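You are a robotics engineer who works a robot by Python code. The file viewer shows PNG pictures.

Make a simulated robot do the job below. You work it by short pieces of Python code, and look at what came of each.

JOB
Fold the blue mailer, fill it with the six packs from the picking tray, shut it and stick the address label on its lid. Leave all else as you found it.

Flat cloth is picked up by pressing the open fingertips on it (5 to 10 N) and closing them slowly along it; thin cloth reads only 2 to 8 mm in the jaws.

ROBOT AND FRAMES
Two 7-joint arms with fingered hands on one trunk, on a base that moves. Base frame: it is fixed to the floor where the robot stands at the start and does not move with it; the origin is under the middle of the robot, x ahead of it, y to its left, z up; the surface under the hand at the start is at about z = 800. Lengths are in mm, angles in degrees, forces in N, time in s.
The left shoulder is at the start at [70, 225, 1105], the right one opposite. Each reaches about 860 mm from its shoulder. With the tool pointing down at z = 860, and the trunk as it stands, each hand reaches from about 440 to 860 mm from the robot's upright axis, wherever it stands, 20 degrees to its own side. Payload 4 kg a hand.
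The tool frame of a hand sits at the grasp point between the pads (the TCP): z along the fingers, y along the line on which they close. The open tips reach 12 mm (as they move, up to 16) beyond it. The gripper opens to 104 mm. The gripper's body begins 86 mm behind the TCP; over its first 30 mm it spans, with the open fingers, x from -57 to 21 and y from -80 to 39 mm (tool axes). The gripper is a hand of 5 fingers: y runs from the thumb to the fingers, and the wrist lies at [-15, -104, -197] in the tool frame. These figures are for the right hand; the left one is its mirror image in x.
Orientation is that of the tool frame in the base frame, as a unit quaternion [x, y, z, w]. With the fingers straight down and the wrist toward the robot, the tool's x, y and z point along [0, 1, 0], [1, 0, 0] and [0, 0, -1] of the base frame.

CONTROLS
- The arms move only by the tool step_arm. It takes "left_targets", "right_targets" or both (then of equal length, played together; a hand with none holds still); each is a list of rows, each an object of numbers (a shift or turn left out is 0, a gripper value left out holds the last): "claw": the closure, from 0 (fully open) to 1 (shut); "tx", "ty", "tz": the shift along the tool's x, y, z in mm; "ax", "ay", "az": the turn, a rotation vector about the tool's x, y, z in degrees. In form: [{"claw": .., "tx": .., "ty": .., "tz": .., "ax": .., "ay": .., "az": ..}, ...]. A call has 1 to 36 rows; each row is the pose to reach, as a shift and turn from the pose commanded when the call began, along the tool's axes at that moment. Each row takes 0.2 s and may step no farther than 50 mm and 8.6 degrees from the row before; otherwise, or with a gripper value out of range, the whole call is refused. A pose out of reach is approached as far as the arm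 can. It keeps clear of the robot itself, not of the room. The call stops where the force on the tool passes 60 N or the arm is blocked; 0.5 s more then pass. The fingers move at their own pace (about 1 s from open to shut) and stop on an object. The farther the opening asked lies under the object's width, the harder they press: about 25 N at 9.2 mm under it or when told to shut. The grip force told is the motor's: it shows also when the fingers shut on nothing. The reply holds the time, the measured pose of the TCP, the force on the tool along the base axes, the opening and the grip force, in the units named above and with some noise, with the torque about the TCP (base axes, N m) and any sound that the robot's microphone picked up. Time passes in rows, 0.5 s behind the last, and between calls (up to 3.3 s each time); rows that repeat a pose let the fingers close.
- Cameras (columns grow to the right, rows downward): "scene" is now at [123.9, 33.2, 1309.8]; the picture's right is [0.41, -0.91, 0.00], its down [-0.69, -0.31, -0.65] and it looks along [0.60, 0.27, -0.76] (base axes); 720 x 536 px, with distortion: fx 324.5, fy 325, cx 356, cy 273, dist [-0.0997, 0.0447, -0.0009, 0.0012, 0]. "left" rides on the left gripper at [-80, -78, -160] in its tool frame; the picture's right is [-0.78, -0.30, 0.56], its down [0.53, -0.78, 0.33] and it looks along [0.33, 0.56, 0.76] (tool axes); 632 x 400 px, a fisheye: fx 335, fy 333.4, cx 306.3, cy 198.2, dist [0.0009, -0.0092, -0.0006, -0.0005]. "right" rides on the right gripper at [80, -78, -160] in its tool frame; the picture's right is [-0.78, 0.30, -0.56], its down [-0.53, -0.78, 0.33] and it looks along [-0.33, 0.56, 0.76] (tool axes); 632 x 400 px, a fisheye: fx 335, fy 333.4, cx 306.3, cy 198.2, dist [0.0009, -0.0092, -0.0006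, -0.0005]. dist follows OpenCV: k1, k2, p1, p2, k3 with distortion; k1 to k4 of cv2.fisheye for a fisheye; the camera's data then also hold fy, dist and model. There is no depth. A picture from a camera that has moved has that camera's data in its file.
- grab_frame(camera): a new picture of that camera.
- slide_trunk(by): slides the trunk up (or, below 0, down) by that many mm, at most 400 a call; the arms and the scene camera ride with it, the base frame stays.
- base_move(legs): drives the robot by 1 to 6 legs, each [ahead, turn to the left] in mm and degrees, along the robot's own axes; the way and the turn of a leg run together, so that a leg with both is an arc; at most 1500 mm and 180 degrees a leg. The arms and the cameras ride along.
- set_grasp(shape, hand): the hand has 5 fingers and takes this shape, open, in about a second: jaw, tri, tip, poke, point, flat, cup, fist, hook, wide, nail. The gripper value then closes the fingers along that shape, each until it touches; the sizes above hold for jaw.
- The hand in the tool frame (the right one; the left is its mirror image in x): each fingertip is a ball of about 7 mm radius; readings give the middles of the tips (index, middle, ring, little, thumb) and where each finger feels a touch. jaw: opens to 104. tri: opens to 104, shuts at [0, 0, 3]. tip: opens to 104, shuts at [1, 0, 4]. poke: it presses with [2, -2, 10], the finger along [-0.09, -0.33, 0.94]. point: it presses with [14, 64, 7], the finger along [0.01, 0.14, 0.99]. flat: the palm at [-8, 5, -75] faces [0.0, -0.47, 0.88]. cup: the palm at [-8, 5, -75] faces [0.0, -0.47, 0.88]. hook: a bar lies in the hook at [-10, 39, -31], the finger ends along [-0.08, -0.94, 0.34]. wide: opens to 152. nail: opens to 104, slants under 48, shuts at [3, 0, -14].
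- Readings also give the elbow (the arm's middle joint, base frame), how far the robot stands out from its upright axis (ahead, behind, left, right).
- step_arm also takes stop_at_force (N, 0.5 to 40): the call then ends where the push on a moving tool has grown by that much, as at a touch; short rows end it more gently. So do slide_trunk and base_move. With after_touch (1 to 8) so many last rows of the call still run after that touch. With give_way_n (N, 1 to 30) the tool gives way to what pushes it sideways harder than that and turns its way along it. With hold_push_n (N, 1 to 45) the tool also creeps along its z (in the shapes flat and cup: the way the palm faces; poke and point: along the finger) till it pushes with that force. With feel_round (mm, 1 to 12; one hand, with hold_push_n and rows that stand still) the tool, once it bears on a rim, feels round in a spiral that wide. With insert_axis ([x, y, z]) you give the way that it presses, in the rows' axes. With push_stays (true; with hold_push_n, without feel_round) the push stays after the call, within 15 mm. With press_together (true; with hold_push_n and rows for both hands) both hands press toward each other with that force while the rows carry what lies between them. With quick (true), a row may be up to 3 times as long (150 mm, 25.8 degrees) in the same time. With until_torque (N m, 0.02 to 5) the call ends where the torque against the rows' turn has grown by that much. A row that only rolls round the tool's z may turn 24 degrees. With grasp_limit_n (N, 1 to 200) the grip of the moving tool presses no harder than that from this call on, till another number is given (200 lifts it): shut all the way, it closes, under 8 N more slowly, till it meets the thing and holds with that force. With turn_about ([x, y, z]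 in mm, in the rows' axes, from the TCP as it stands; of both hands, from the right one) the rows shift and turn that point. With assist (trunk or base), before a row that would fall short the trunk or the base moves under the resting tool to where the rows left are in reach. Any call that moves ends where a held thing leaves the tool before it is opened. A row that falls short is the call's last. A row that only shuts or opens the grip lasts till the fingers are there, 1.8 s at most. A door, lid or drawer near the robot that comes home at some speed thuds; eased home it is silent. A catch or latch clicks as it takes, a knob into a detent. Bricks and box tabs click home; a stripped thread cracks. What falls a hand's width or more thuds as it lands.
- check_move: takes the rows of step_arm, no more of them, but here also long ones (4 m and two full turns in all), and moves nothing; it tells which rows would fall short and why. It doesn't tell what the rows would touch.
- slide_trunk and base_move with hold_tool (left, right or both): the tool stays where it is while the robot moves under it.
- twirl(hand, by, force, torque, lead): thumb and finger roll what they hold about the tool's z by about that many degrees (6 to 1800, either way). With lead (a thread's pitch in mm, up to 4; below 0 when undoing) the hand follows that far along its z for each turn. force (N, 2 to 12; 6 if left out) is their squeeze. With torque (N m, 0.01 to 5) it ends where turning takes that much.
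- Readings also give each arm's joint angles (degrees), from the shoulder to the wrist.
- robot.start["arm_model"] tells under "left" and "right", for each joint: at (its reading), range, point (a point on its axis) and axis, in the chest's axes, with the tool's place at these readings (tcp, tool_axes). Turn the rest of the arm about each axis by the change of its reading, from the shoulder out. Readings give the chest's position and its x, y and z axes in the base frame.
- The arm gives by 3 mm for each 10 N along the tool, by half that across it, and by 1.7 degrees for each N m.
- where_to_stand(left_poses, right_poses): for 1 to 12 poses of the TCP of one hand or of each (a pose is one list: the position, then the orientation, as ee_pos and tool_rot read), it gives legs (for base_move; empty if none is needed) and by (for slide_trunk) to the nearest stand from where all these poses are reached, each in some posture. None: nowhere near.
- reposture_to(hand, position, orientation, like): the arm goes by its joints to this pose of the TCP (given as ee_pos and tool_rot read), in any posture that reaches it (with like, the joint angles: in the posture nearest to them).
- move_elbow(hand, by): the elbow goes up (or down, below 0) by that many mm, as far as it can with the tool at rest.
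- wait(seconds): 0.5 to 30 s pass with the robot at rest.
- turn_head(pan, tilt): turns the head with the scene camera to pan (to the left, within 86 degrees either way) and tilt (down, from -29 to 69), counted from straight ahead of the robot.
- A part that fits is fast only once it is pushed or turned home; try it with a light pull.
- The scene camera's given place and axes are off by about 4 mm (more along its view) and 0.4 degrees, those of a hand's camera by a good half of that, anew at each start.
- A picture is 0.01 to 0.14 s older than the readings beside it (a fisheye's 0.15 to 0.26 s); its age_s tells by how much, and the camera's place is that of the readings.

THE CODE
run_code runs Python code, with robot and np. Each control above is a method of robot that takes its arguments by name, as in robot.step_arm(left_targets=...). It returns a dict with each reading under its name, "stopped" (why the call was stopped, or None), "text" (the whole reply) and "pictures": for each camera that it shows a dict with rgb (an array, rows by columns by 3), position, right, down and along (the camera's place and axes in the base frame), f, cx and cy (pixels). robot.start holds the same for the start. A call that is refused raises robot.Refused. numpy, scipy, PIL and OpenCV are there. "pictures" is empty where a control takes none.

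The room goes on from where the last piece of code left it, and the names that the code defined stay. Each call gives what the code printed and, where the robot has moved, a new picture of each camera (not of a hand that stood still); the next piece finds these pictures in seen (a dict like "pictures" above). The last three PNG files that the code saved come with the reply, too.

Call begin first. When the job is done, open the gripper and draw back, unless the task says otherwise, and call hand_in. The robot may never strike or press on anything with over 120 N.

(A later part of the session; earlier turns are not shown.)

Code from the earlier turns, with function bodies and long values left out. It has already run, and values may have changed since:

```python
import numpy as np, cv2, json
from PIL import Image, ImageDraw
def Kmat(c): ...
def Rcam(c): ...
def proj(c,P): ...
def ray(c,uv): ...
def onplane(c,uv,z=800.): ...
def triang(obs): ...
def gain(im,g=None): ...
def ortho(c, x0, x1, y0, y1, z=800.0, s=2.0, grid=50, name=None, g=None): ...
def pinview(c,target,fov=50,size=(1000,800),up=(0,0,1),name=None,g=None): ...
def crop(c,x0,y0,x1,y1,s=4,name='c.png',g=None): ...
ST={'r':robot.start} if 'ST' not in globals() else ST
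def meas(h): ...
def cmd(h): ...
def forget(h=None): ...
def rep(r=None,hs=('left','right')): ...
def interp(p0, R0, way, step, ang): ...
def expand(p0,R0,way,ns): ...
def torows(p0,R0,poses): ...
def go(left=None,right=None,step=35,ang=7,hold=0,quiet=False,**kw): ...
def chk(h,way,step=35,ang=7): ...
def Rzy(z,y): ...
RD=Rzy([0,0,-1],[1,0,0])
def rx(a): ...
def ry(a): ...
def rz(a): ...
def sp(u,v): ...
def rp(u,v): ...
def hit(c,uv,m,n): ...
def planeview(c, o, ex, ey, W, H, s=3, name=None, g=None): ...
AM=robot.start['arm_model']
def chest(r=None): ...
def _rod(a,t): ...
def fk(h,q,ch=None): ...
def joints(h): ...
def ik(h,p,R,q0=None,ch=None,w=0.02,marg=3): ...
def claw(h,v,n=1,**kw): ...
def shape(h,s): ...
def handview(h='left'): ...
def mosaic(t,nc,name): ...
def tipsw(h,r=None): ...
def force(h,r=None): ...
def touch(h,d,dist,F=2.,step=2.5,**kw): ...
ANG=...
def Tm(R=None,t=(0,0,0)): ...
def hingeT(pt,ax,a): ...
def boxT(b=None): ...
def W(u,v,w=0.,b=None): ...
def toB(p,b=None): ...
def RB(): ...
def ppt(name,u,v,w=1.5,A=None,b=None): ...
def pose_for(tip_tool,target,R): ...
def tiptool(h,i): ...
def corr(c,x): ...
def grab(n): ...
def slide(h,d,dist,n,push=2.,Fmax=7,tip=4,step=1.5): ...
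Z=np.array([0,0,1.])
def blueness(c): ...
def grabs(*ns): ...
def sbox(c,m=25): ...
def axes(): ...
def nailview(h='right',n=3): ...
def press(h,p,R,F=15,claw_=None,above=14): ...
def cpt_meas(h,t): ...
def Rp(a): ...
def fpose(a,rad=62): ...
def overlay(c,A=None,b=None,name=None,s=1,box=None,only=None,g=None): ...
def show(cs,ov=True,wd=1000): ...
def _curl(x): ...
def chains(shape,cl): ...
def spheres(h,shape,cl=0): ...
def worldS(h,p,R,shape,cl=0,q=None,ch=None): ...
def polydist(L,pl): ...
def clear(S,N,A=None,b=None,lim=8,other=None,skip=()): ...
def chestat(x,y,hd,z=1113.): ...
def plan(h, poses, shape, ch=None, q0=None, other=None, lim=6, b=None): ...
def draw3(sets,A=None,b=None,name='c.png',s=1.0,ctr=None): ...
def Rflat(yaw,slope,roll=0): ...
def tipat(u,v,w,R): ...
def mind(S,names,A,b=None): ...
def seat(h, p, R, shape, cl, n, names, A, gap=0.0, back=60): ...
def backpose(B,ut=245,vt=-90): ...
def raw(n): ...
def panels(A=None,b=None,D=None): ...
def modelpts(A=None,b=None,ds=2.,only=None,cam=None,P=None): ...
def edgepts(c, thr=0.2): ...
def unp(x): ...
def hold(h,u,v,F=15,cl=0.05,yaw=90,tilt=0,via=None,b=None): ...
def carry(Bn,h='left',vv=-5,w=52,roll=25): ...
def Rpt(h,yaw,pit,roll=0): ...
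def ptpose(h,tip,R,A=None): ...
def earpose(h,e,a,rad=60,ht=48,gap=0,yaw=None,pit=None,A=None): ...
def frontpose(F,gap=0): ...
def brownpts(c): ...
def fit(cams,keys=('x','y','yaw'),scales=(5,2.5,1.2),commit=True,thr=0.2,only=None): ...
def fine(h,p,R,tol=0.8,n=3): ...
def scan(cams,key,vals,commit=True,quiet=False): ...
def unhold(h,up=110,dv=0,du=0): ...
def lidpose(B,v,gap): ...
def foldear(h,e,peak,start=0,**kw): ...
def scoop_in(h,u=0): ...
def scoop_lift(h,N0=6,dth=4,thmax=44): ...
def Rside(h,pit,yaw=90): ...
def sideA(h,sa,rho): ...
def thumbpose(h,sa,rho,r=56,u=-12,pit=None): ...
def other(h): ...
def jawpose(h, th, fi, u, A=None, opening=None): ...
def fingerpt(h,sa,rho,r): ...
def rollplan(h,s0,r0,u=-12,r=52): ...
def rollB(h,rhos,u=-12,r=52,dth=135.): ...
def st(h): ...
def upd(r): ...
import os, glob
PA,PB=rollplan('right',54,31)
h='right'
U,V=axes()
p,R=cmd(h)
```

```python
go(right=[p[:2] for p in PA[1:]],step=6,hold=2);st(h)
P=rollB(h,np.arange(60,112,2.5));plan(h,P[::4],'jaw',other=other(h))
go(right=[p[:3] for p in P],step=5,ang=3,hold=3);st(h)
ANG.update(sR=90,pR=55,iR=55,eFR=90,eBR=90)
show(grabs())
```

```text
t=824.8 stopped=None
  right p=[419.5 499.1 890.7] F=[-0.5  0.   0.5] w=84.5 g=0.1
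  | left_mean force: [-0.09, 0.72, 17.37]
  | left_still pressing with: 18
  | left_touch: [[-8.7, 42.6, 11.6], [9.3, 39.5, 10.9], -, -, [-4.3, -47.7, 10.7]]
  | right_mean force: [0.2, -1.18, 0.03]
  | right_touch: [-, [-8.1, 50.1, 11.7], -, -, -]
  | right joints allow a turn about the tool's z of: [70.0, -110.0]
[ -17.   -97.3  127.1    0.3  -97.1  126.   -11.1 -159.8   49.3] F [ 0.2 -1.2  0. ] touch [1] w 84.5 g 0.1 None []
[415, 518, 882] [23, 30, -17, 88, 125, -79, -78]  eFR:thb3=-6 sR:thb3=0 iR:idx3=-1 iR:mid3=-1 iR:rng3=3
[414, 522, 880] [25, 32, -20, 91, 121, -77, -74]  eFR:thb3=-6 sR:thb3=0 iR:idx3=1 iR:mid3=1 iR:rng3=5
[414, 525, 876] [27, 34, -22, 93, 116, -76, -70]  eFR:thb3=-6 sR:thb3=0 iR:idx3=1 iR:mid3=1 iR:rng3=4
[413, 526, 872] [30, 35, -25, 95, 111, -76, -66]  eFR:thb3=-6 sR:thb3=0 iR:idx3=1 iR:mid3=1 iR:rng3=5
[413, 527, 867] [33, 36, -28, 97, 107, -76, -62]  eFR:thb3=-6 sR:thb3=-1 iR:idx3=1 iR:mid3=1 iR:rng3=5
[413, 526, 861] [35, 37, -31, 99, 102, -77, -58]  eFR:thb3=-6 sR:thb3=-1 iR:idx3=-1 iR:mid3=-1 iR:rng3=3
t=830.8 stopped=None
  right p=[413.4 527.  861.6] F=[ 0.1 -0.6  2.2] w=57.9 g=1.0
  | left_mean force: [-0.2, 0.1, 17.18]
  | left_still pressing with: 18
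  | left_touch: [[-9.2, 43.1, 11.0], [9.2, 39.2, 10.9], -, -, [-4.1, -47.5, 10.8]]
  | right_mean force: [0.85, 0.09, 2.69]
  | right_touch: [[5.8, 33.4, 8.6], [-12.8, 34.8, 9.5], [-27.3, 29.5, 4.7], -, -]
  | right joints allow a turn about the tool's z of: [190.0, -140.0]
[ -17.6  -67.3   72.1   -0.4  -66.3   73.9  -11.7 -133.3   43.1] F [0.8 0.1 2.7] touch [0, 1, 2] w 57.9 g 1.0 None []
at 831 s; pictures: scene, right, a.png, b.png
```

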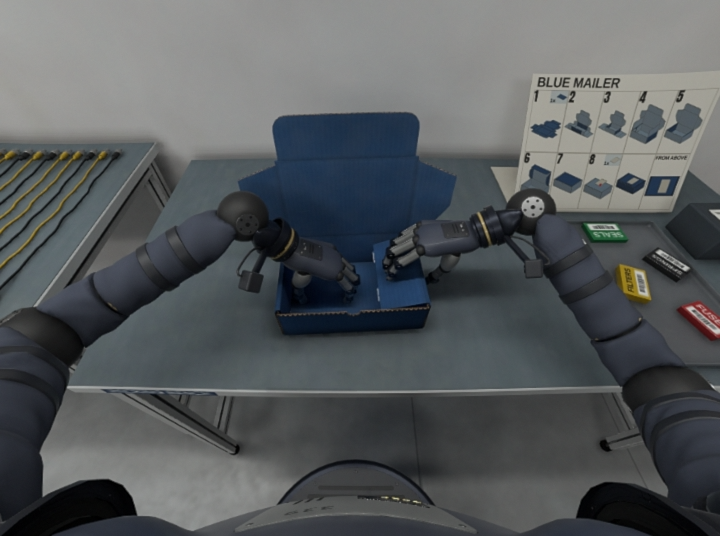

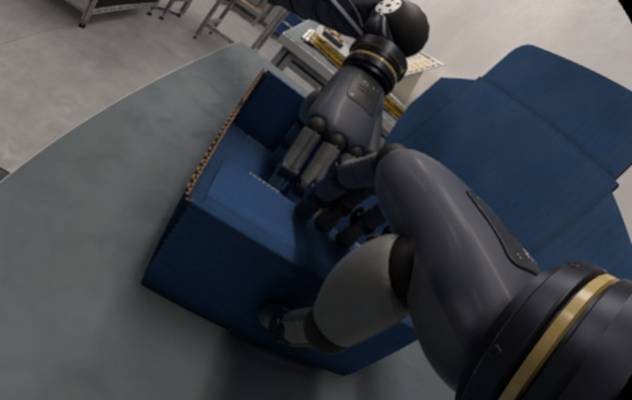

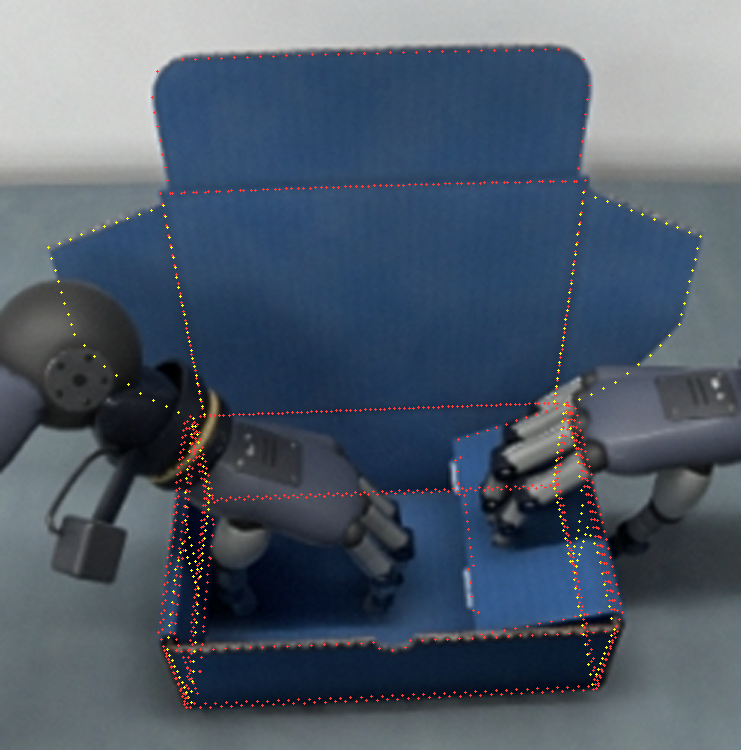

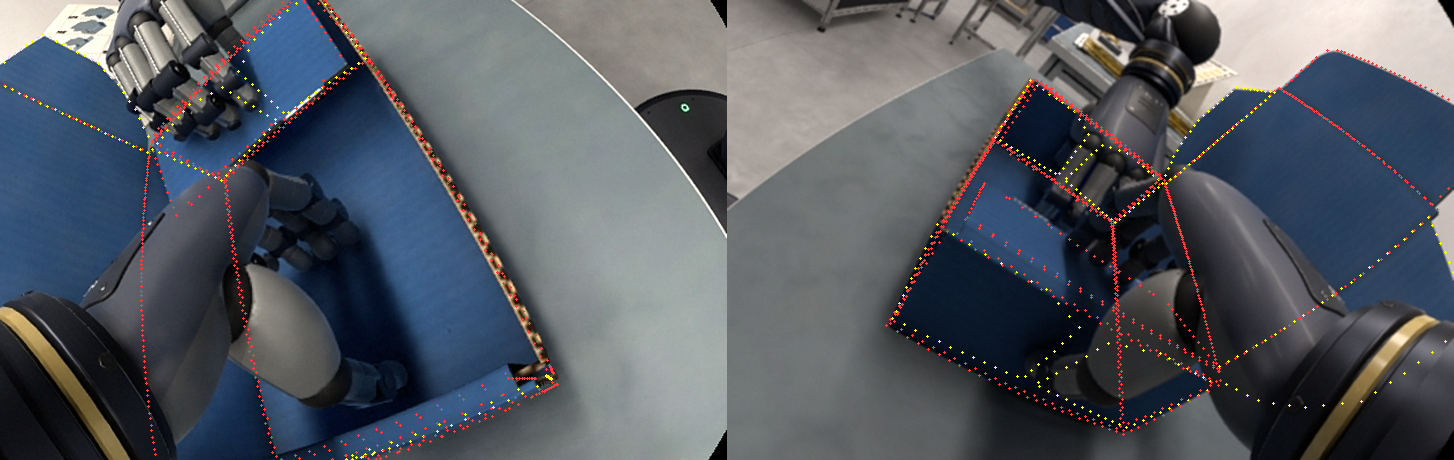

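```python
P=rollB(h,np.arange(112.5,141,2.5))
go(right=[p[:3] for p in P],step=5,ang=3,hold=3,quiet=True);st(h)
P=rollB(h,np.arange(142.5,166,2.5))
go(right=[p[:3] for p in P],step=5,ang=3,hold=3,quiet=True);st(h)
ANG.update(pR=82,iR=83)
show(grabs(),ov=False)
```

```text
[ -17.6  -76.    46.2   -0.7  -75.6   46.5  -11.8 -133.4   41.1] F [-0.2 -0.4  2.8] touch [0, 1, 2, 4] w 43.4 g 0.5 None []
[ -16.2  -95.9   33.6    0.   -94.4   33.5  -10.1 -132.1   35.7] F [-0.6 -2.2  5.4] touch [0, 1, 4] w 27.5 g 7.2 None []
at 837 s; pictures: scene, right, a.png, b.png
```

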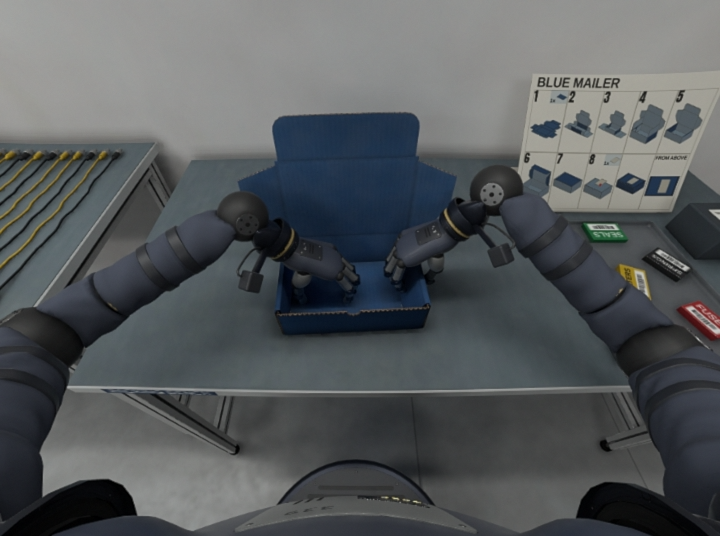

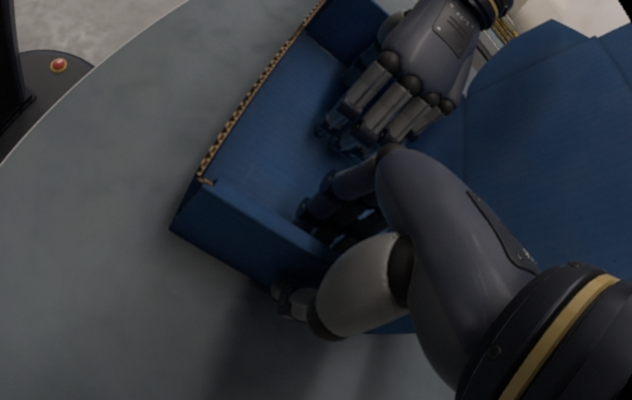

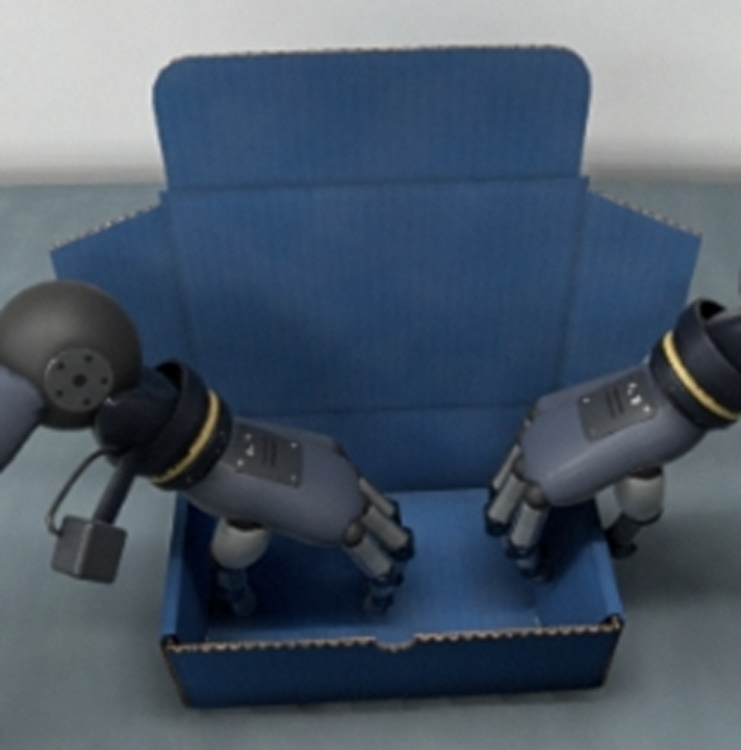

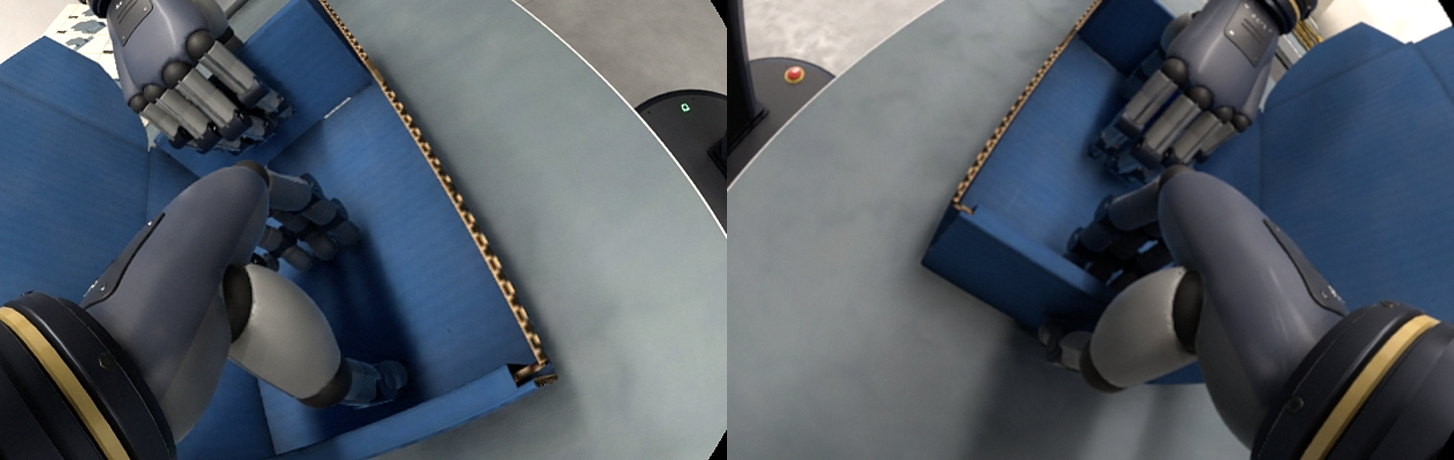

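```python
up=2.0
for rho in (169,173,177,180):
    p=rollB(h,[rho],dth=134)[0]
    go(right=[(p[0]+Z*up,p[1],p[2])],step=5,ang=3,hold=3,quiet=True);st(h)
    if force(h)[2]>5: up+=1.5
print(up,p[2])
```

```text
[ -15.9  -98.9   32.6    0.9  -98.6   32.2  -10.7 -132.4   36.5] F [ 0.7 -1.1  3.5] touch [0, 1, 2, 4] w 23.4 g 14.2 None []
[ -16.7  -98.9   30.     0.8  -98.8   32.   -10.6 -132.5   37. ] F [0.  0.7 6. ] touch [0, 1, 2, 4] w 20.9 g 16.3 None []
[ -17.  -102.1   32.    -1.3 -102.6   31.   -11.3 -132.7   35.9] F [0.6 2.1 4.7] touch [0, 1, 2, 4] w 18.5 g 20.1 None []
[ -18.4 -103.3   32.4   -0.6 -102.6   31.2  -10.4 -131.7   36.1] F [0.7 3.6 5.7] touch [0, 1, 2, 4] w 18.3 g 25.0 None []
5.0 0.9138958547072513
at 842 s; pictures: scene, right
```

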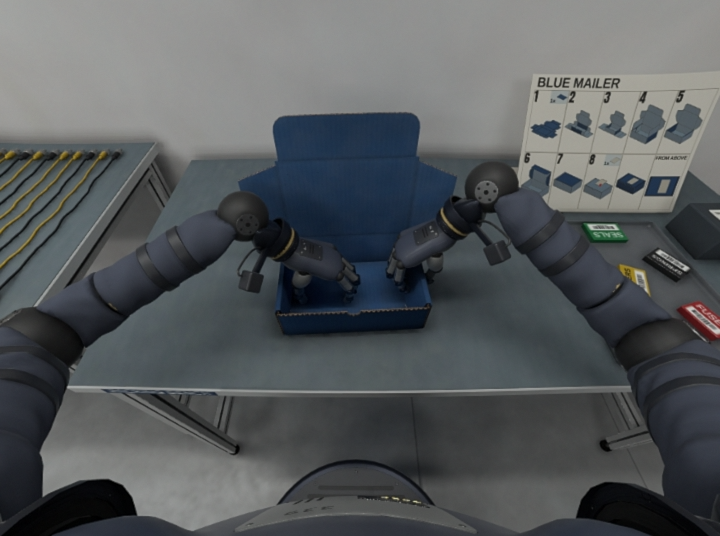

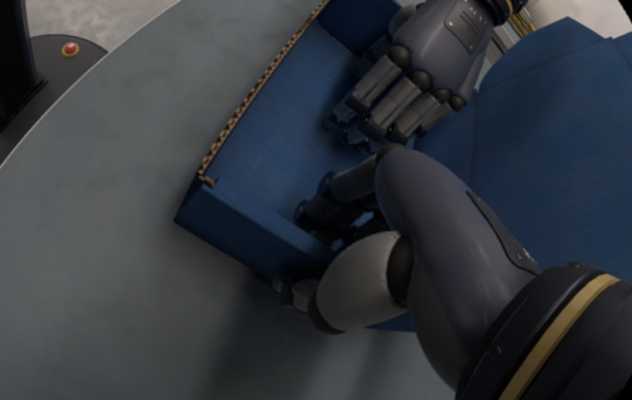

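```python
for i in range(3):
    p,R=cmd(h);go(right=[(p+Z*1.5,R)],hold=3,quiet=True);st(h)
    if ST['r']['right_gripper_width']<13 or force(h)[2]<0: break
c=grab('left');crop(c,100,0,420,200,3,'c.png')
```

```text
[ -17.  -105.1   32.4    1.4 -103.4   33.4  -10.  -130.7   37.1] F [1.1 2.2 4.3] touch [0, 1, 2, 4] w 18.0 g 24.3 None []
[ -16.  -106.1   31.7    0.2 -105.8   33.1  -10.7 -132.1   36.9] F [1.2 1.7 1.3] touch [0, 1, 2, 4] w 17.5 g 23.5 None []
[ -16.2 -108.2   32.5    0.5 -108.2   33.6  -10.2 -133.9   36.3] F [0.8 1.6 0.1] touch [0, 1, 2, 4] w 14.6 g 17.9 None []
at 846 s; pictures: scene, right, c.png
```

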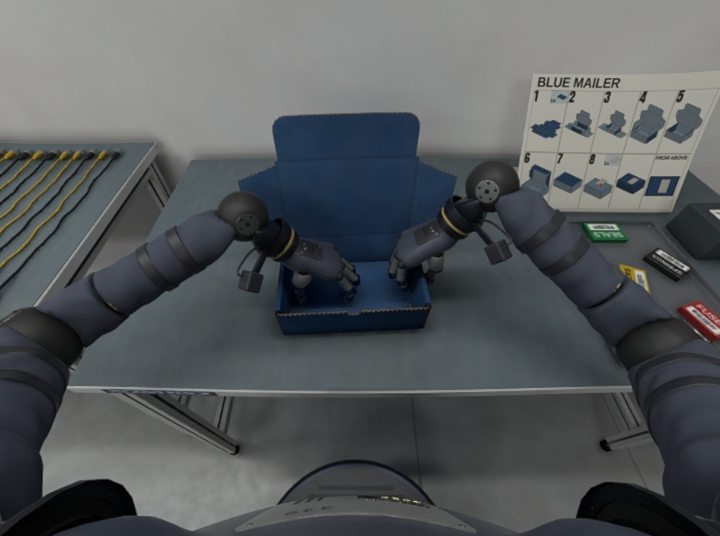

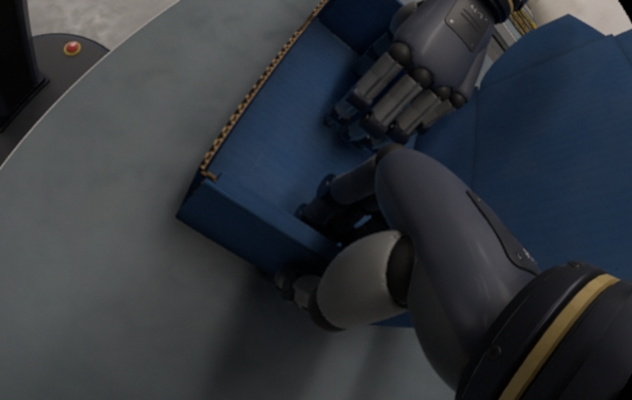

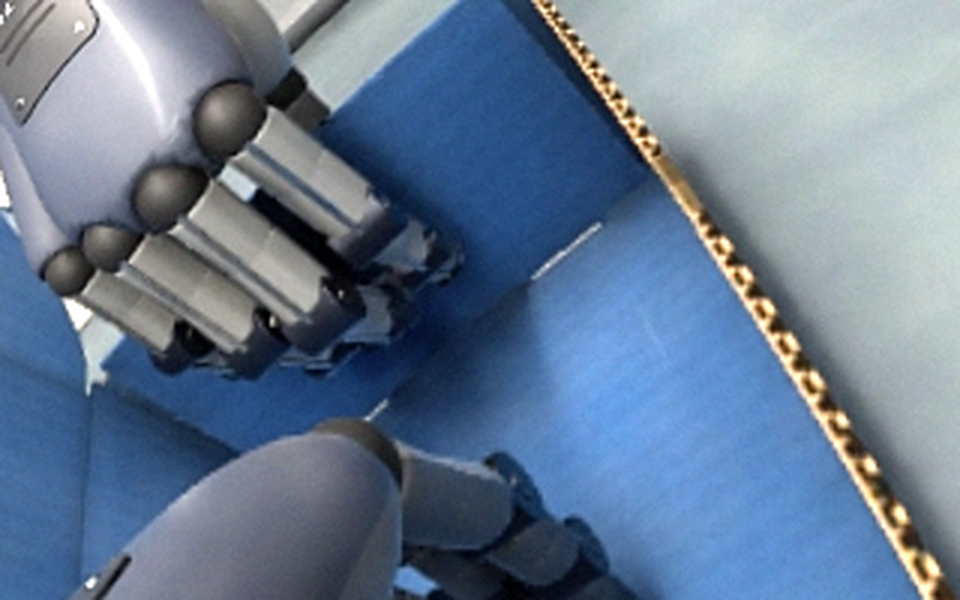

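```python
claw(h,.95,n=4);st(h)
p,R=cmd(h);go(right=[(p+Z*0.7,R)],hold=3,quiet=True);st(h)
claw(h,1,n=5);st(h)
c=grab('left');crop(c,100,0,420,200,3,'c.png')
```

```text
[ -16.5 -112.6   32.5   -0.1 -113.1   33.3  -11.6 -132.    36.7] F [ 0.5 -1.4  0.1] touch [0, 1, 4] w 10.1 g 14.1 None []
[ -16.7 -112.5   33.6    0.2 -112.8   34.2  -12.3 -132.5   36.2] F [ 0.7 -1.4  0. ] touch [0, 1, 2, 4] w 9.3 g 10.9 None []
[ -15.7 -112.7   33.6    0.1 -112.8   34.4  -11.5 -131.6   35.6] F [ 0.8 -2.  -0.1] touch [0, 1, 2, 4] w 6.6 g 25.2 None []
at 850 s; pictures: scene, right, c.png
```

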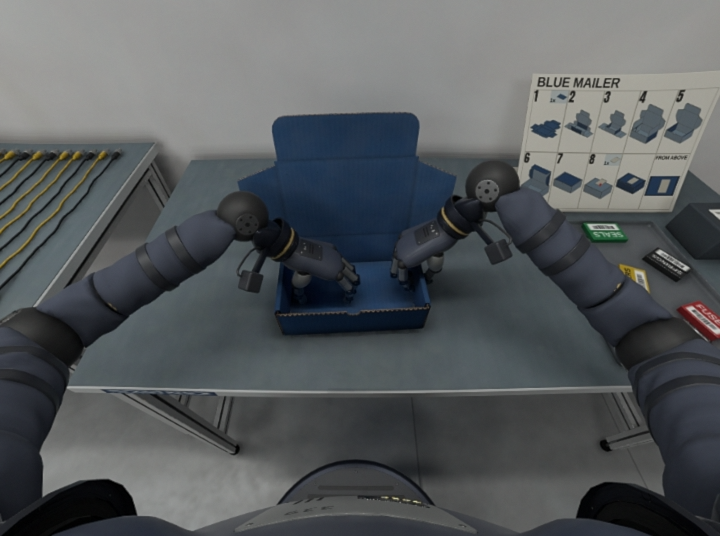

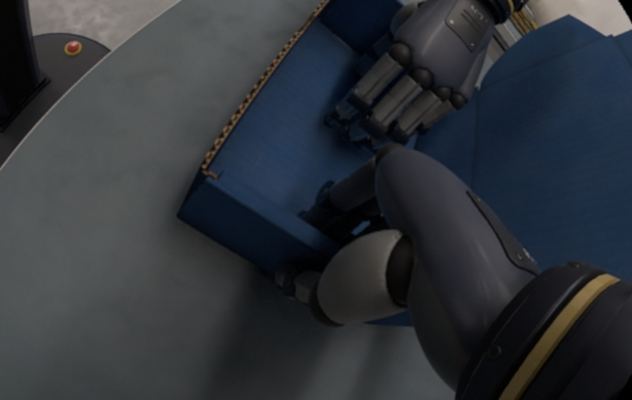

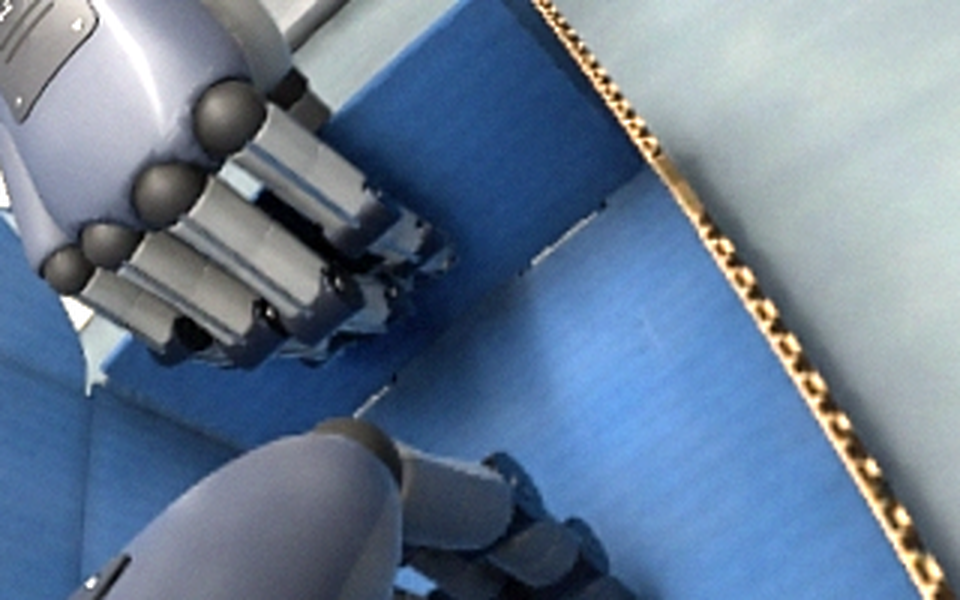

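```python
p,R=cmd(h);go(right=[(p-Z*1.5,R)],hold=3,quiet=True);st(h)
for cl in (.88,.82,.7):
    claw(h,cl,n=3);st(h)
c=grab('left');crop(c,100,0,420,200,3,'c.png')
```

```text
[ -15.7 -112.6   33.5    0.1 -112.7   34.3  -11.5 -131.5   35.5] F [ 0.6 -2.5  0.1] touch [0, 1, 2, 4] w 6.6 g 25.2 None []
   >>> heard: click, click
[ -15.9 -112.2   31.     1.4 -111.5   32.6  -10.5 -136.    35.6] F [-0.1 -1.1  0.2] touch [1, 4] w 12.1 g 0.1 None ['heard: click, click']
[ -16.9 -106.9   30.6    0.8 -107.5   31.3  -10.3 -140.    35. ] F [ 0.1 -0.1 -0. ] touch [] w 20.1 g 0.1 None []
[ -16.9 -100.2   30.4   -0.2 -101.5   30.3  -10.5 -145.8   36.3] F [0.1 0.  0. ] touch [] w 32.6 g 0.0 None []
at 855 s; pictures: scene, right, c.png
```

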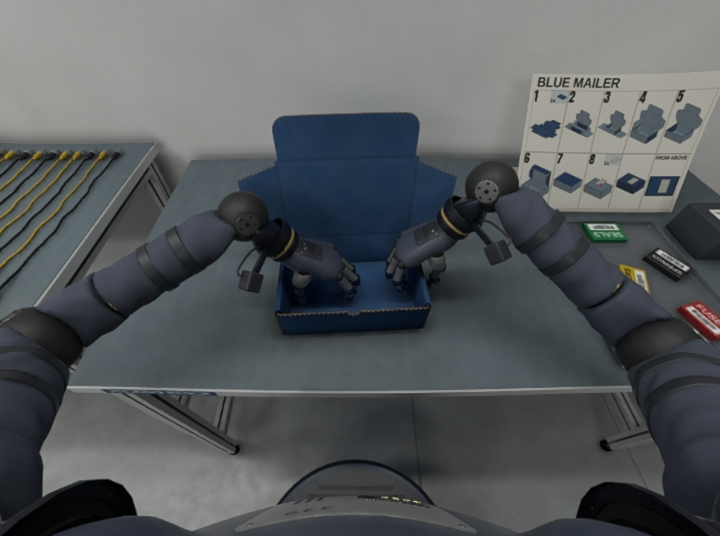

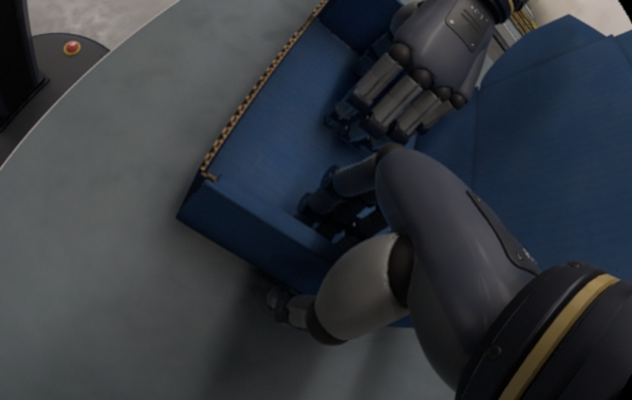

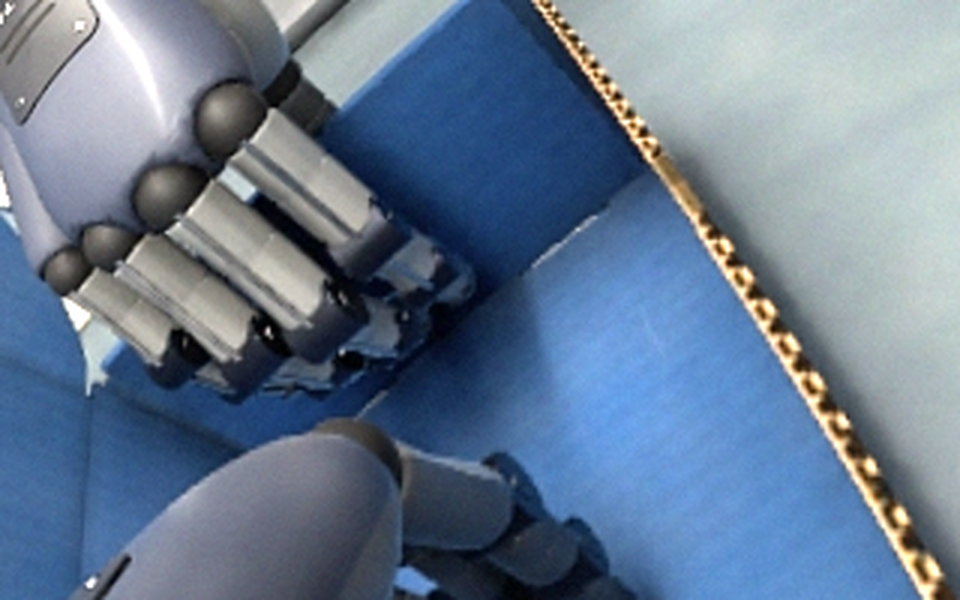

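```python
ANG.update(sR=90,pR=90,iR=90,eFR=90,eBR=90)
claw(h,.55,n=2)
p,R=cmd(h);U,V=axes()
way=[(p+Z*85,R,.55),(p+Z*130-V*40-U*30,R,.55)]
plan(h,way,'jaw',other=other(h))
go(right=way,step=15,quiet=True)
unhold('left',up=140,dv=50,du=-30)
cs=grabs();fit(cs,('x','y','yaw','F','B','lid','T','dL','dR'));show(cs)
```

```text
[417, 508, 924] [58, 34, -43, 104, 87, -96, -34]  
[395, 463, 969] [60, 40, -38, 109, 95, -101, -31]  
fit {'x': 401.4, 'y': 634.9, 'yaw': 10.6, 'F': 85.9, 'B': 84.9, 'lid': 1.3, 'T': -1.0, 'dL': -0.5, 'dR': 9.7} n [935, 933, 731, 1, 683, 569] med 0.50
at 861 s; pictures: scene, right, left, a.png, b.png
```

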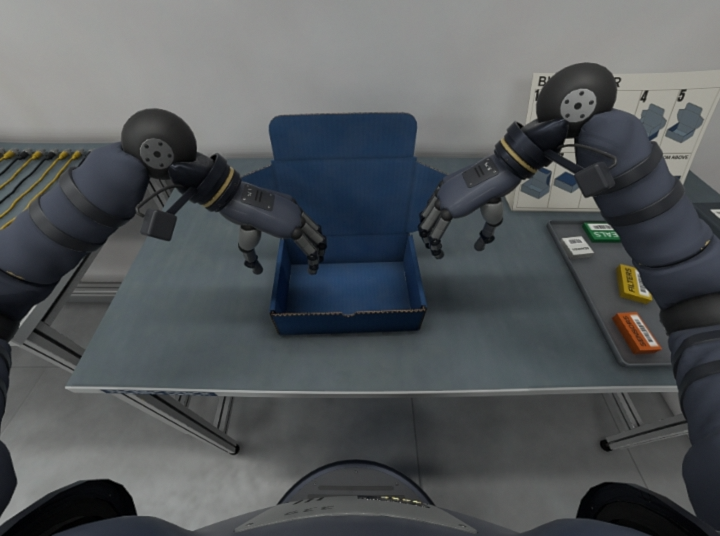

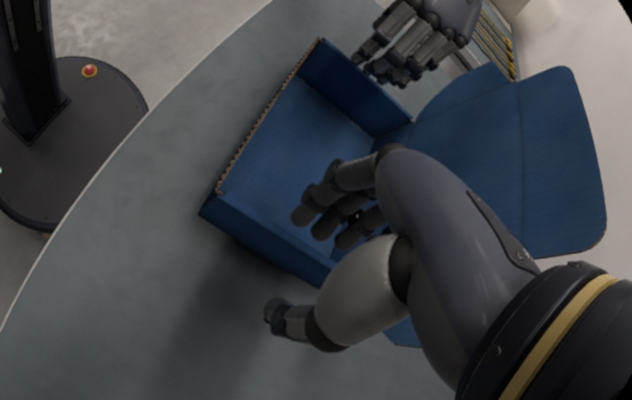

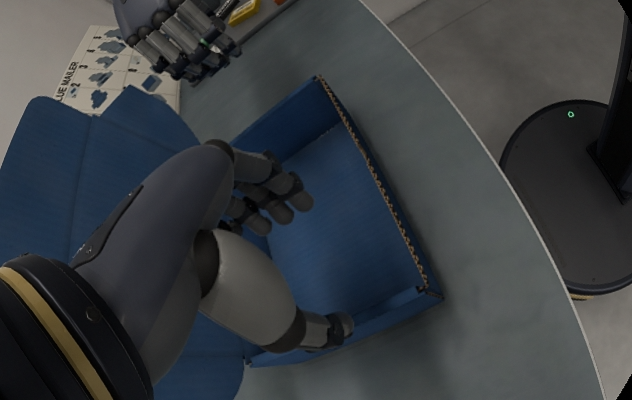

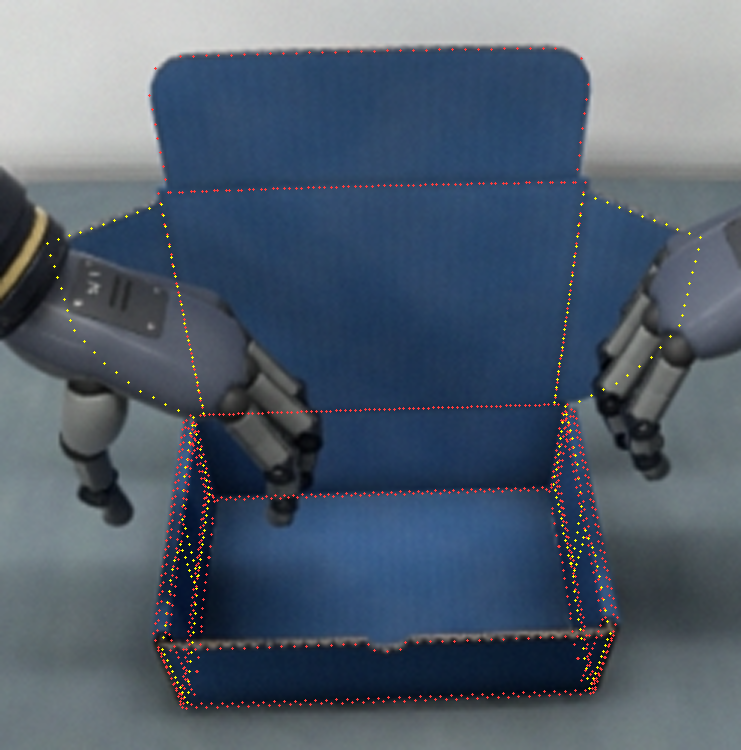

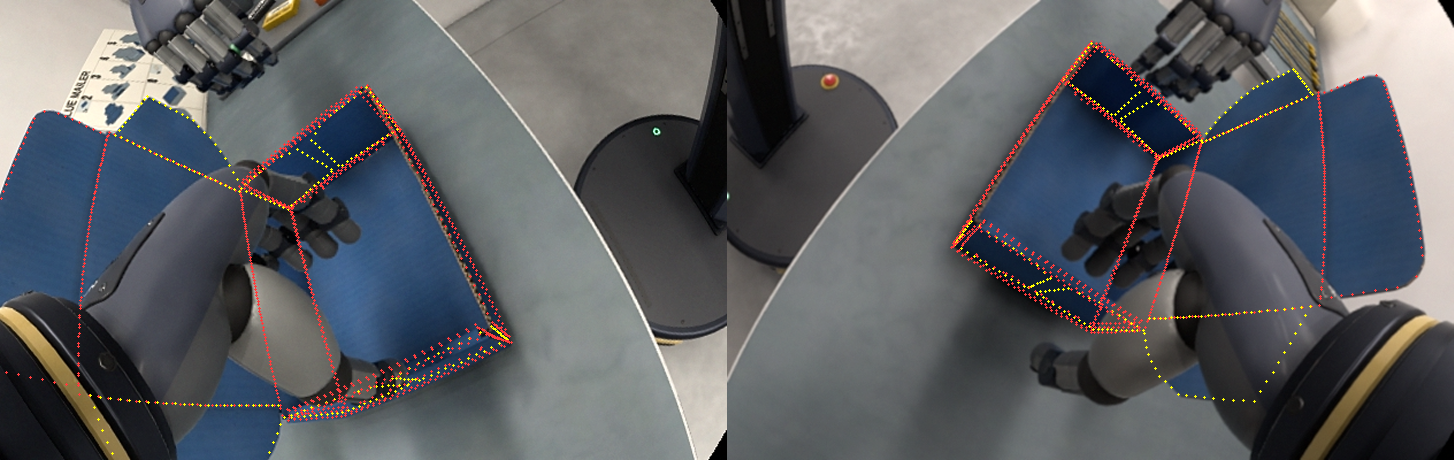

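```python
print(joints('left'),joints('right'))
# bring the right hand inward and up so that the head sees the tray
p,R=cmd('right');U,V=axes()
way=[(p+Z*40-U*60+V*40,R,.55)]
plan('right',way,'jaw',other=other('right'))
r=upd(robot.turn_head(pan=-52,tilt=42))
c=grab('scene');print(c['position'])
Image.fromarray(gain(c['rgb'])).resize((1440,1072),Image.LANCZOS).save('a.png')
```

```text
[ 62.4  46.4 -49.9 117.1  95.8 -80.9 -22.1] [  60.7   40.3  -38.6  108.8   95.3 -100.6  -31.9]
[329, 491, 1009] [65, 38, -38, 121, 100, -101, -15]  
[  36.   506.1 1335.2]
at 862 s; pictures: scene, a.png
```

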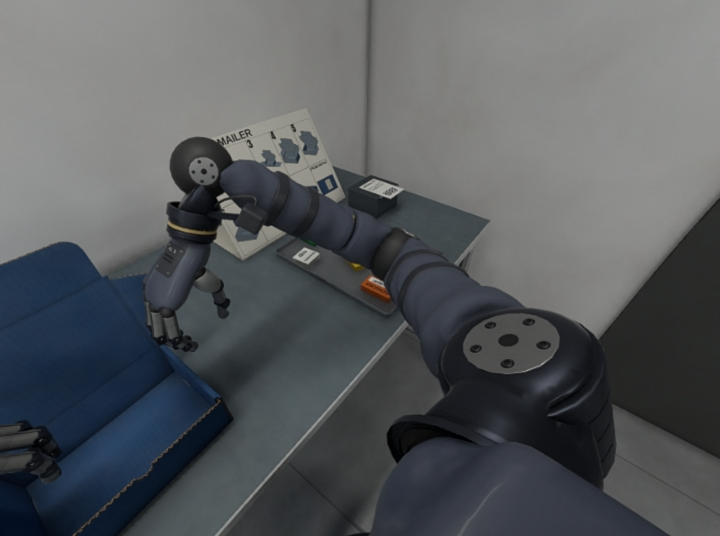

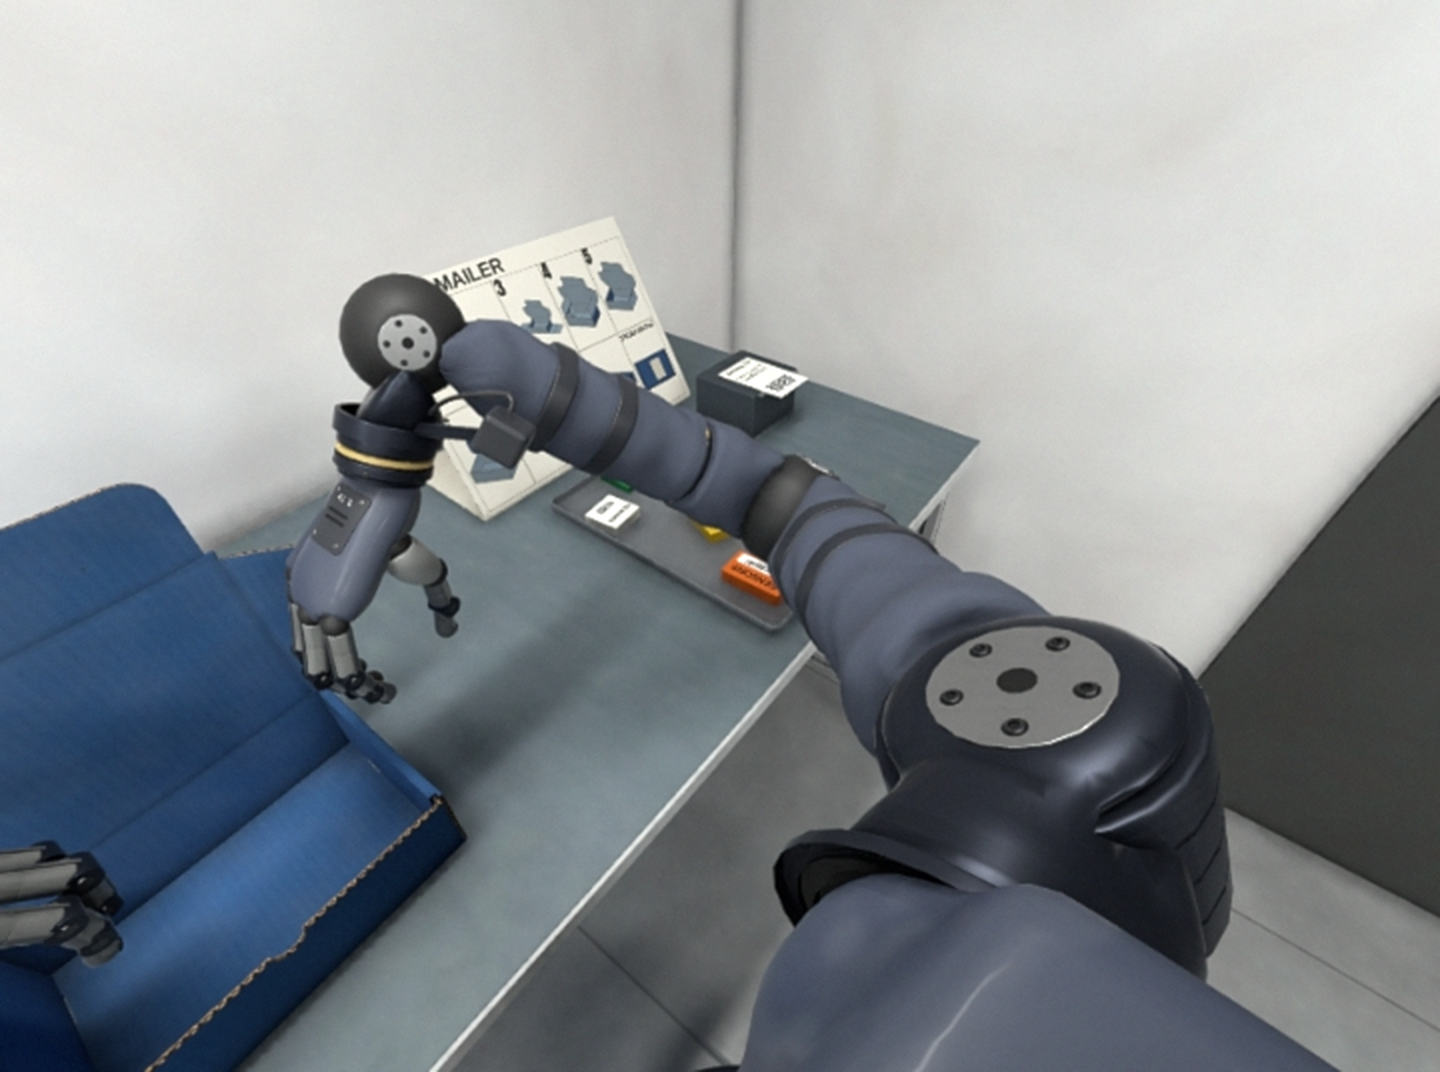

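```python
h='right'
print(np.array(AM[h]['range']).T)
for yaw in (90,60,30,0,-30,-60):
    for p in ([430,40,960],[560,40,960],[430,40,815],[640,60,815],[560,-40,815]):
        q,e=ik(h,np.array(p,float),rz(yaw)*RD)
        print(yaw,p,np.round(q).astype(int).tolist(),round(e))
```

```text
[[ -66.  -23. -147.    2. -164. -115. -172.]
 [ 170.  147.  147.  144.  164.  115.  172.]]
90 [430, 40, 960] [60, 76, -38, 57, 110, -112, -94] 0
90 [560, 40, 960] [93, 47, -47, 7, 78, -110, -116] 26
90 [430, 40, 815] [35, 71, -27, 54, 107, -99, -105] 0
90 [640, 60, 815] [77, 42, -42, 7, 82, -89, -119] 66
90 [560, -40, 815] [74, 51, -28, 7, 68, -95, -128] 63
60 [430, 40, 960] [24, 66, 20, 73, 89, -109, -63] 0
60 [560, 40, 960] [81, 56, -40, 26, 86, -100, -81] 0
60 [430, 40, 815] [7, 60, 20, 70, 88, -94, -74] 0
60 [640, 60, 815] [75, 43, -36, 7, 83, -79, -95] 33
60 [560, -40, 815] [71, 53, -21, 7, 71, -86, -104] 34
30 [430, 40, 960] [18, 55, 37, 89, 68, -108, -36] 0
30 [560, 40, 960] [59, 69, -30, 59, 87, -82, -40] 0
30 [430, 40, 815] [0, 47, 37, 87, 68, -90, -46] 0
30 [640, 60, 815] [68, 48, -40, 21, 86, -67, -62] 0
30 [560, -40, 815] [63, 58, -35, 19, 91, -73, -74] 0
0 [430, 40, 960] [17, 48, 40, 102, 48, -108, -11] 0
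0 [560, 40, 960] [49, 74, -27, 76, 73, -72, 1] 0
0 [430, 40, 815] [0, 38, 41, 100, 46, -87, -18] 0
0 [640, 60, 815] [52, 56, -36, 52, 67, -56, -8] 0
0 [560, -40, 815] [35, 67, -21, 54, 78, -56, -21] 0
-30 [430, 40, 960] [18, 46, 35, 110, 29, -111, 15] 0
-30 [560, 40, 960] [49, 72, -28, 83, 52, -81, 38] 0
-30 [430, 40, 815] [2, 33, 37, 108, 22, -90, 12] 0
-30 [640, 60, 815] [49, 54, -35, 60, 39, -64, 36] 0
-30 [560, -40, 815] [31, 69, -24, 66, 53, -58, 29] 0
-60 [430, 40, 960] [11, 65, 18, 110, 34, -112, 61] 0
-60 [560, 40, 960] [56, 63, -31, 81, 33, -100, 63] 0
-60 [430, 40, 815] [4, 37, 25, 108, 6, -100, 46] 0
-60 [640, 60, 815] [57, 48, -43, 55, 27, -78, 67] 0
-60 [560, -40, 815] [39, 63, -28, 66, 33, -75, 61] 0
at 862 s; pictures: none, as the robot has not moved
```

```python
way=[(np.array([420,330,990.]),rz(55)*RD,.3),(np.array([450,120,980.]),rz(0)*RD,.3)]
plan(h,way,'jaw');print(chk(h,way))
go(right=way,hold=2);print(joints(h))
c1=grab('right');Image.fromarray(gain(c1['rgb'])).resize((1264,800),Image.LANCZOS).save('a.png')
```

```text
[420, 330, 990] [45, 71, -23, 118, 94, -81, -7]  
[450, 120, 980] [11, 62, 26, 111, 61, -97, 13]  
every row is in reach
right fingertips at the last pose, as now bent (base frame): [[483.0, 127.0, 975.0], [482.0, 110.0, 975.0], [483.0, 94.0, 979.0], [485.0, 78.0, 991.0], [421.0, 121.0, 976.0]]
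t=866.5 stopped=None
  right p=[451.1 121.4 978.6] F=[ 0.3 -0.2  0.4] w=70.4 g=0.1
  | left_mean force: [-0.16, -0.11, 0.08]
  | right_mean force: [-0.04, 0.11, -0.19]
  | right joints allow a turn about the tool's z of: [180.0, -100.0]
[ 26.2 108.6 -28.5 110.4  90.7 -49.2  24.9]
at 867 s; pictures: scene, right, a.png
```

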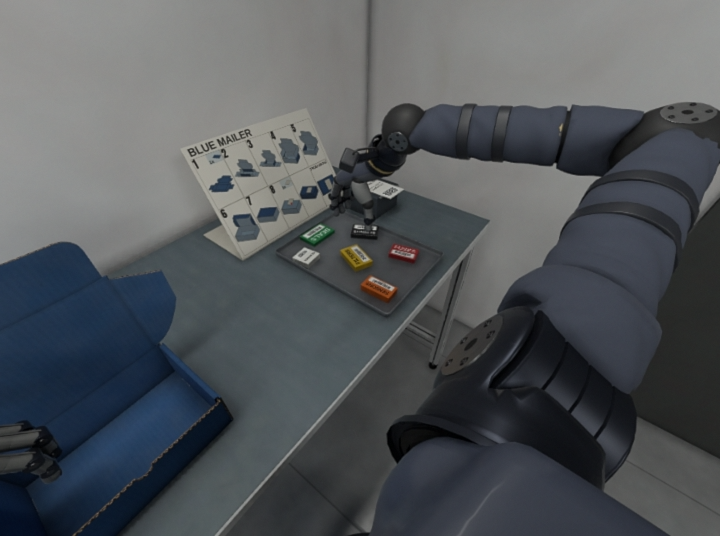

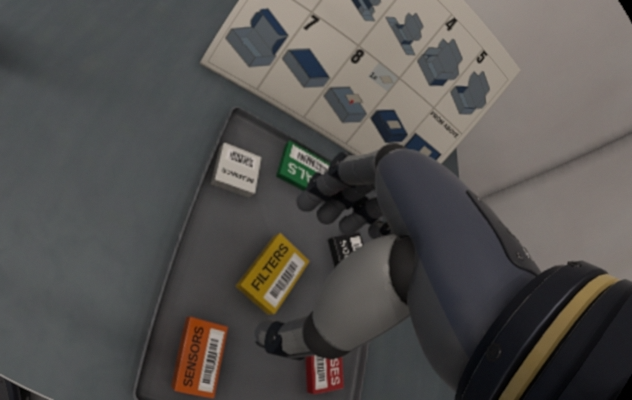

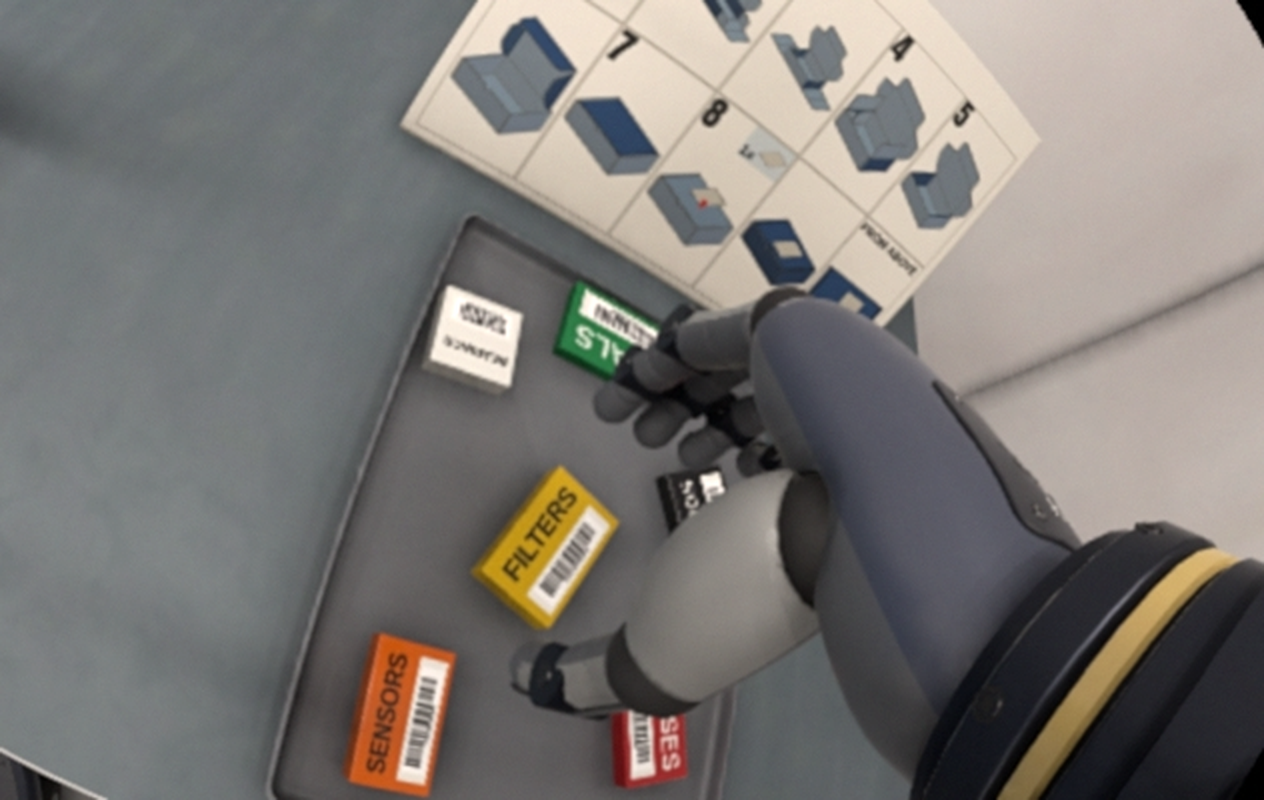

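```python
VW=[grab('scene'),c1]
for p,yaw in (([420,-30,950],-10),([540,10,950],-10),([440,-110,960],-25)):
    way=[(np.array(p,float),rz(yaw)*RD,.3)]
    t=chk(h,way)
    if 'every row' not in t: print(p,t);continue
    go(right=way,hold=3,quiet=True);VW.append(grab('right'))
print(len(VW),joints(h))
mosaic([cv2.resize(gain(c['rgb']),None,fx=1.15,fy=1.15,interpolation=cv2.INTER_CUBIC) for c in VW[1:]],2,'a.png')
mosaic([ortho(c,320,740,-130,220,z=822,s=1.6) for c in VW],3,'b.png')
```

```text
5 [ 26.4 107.2 -39.9  77.7  99.5 -45.4  13.5]
at 872 s; pictures: scene, right, a.png, b.png
```

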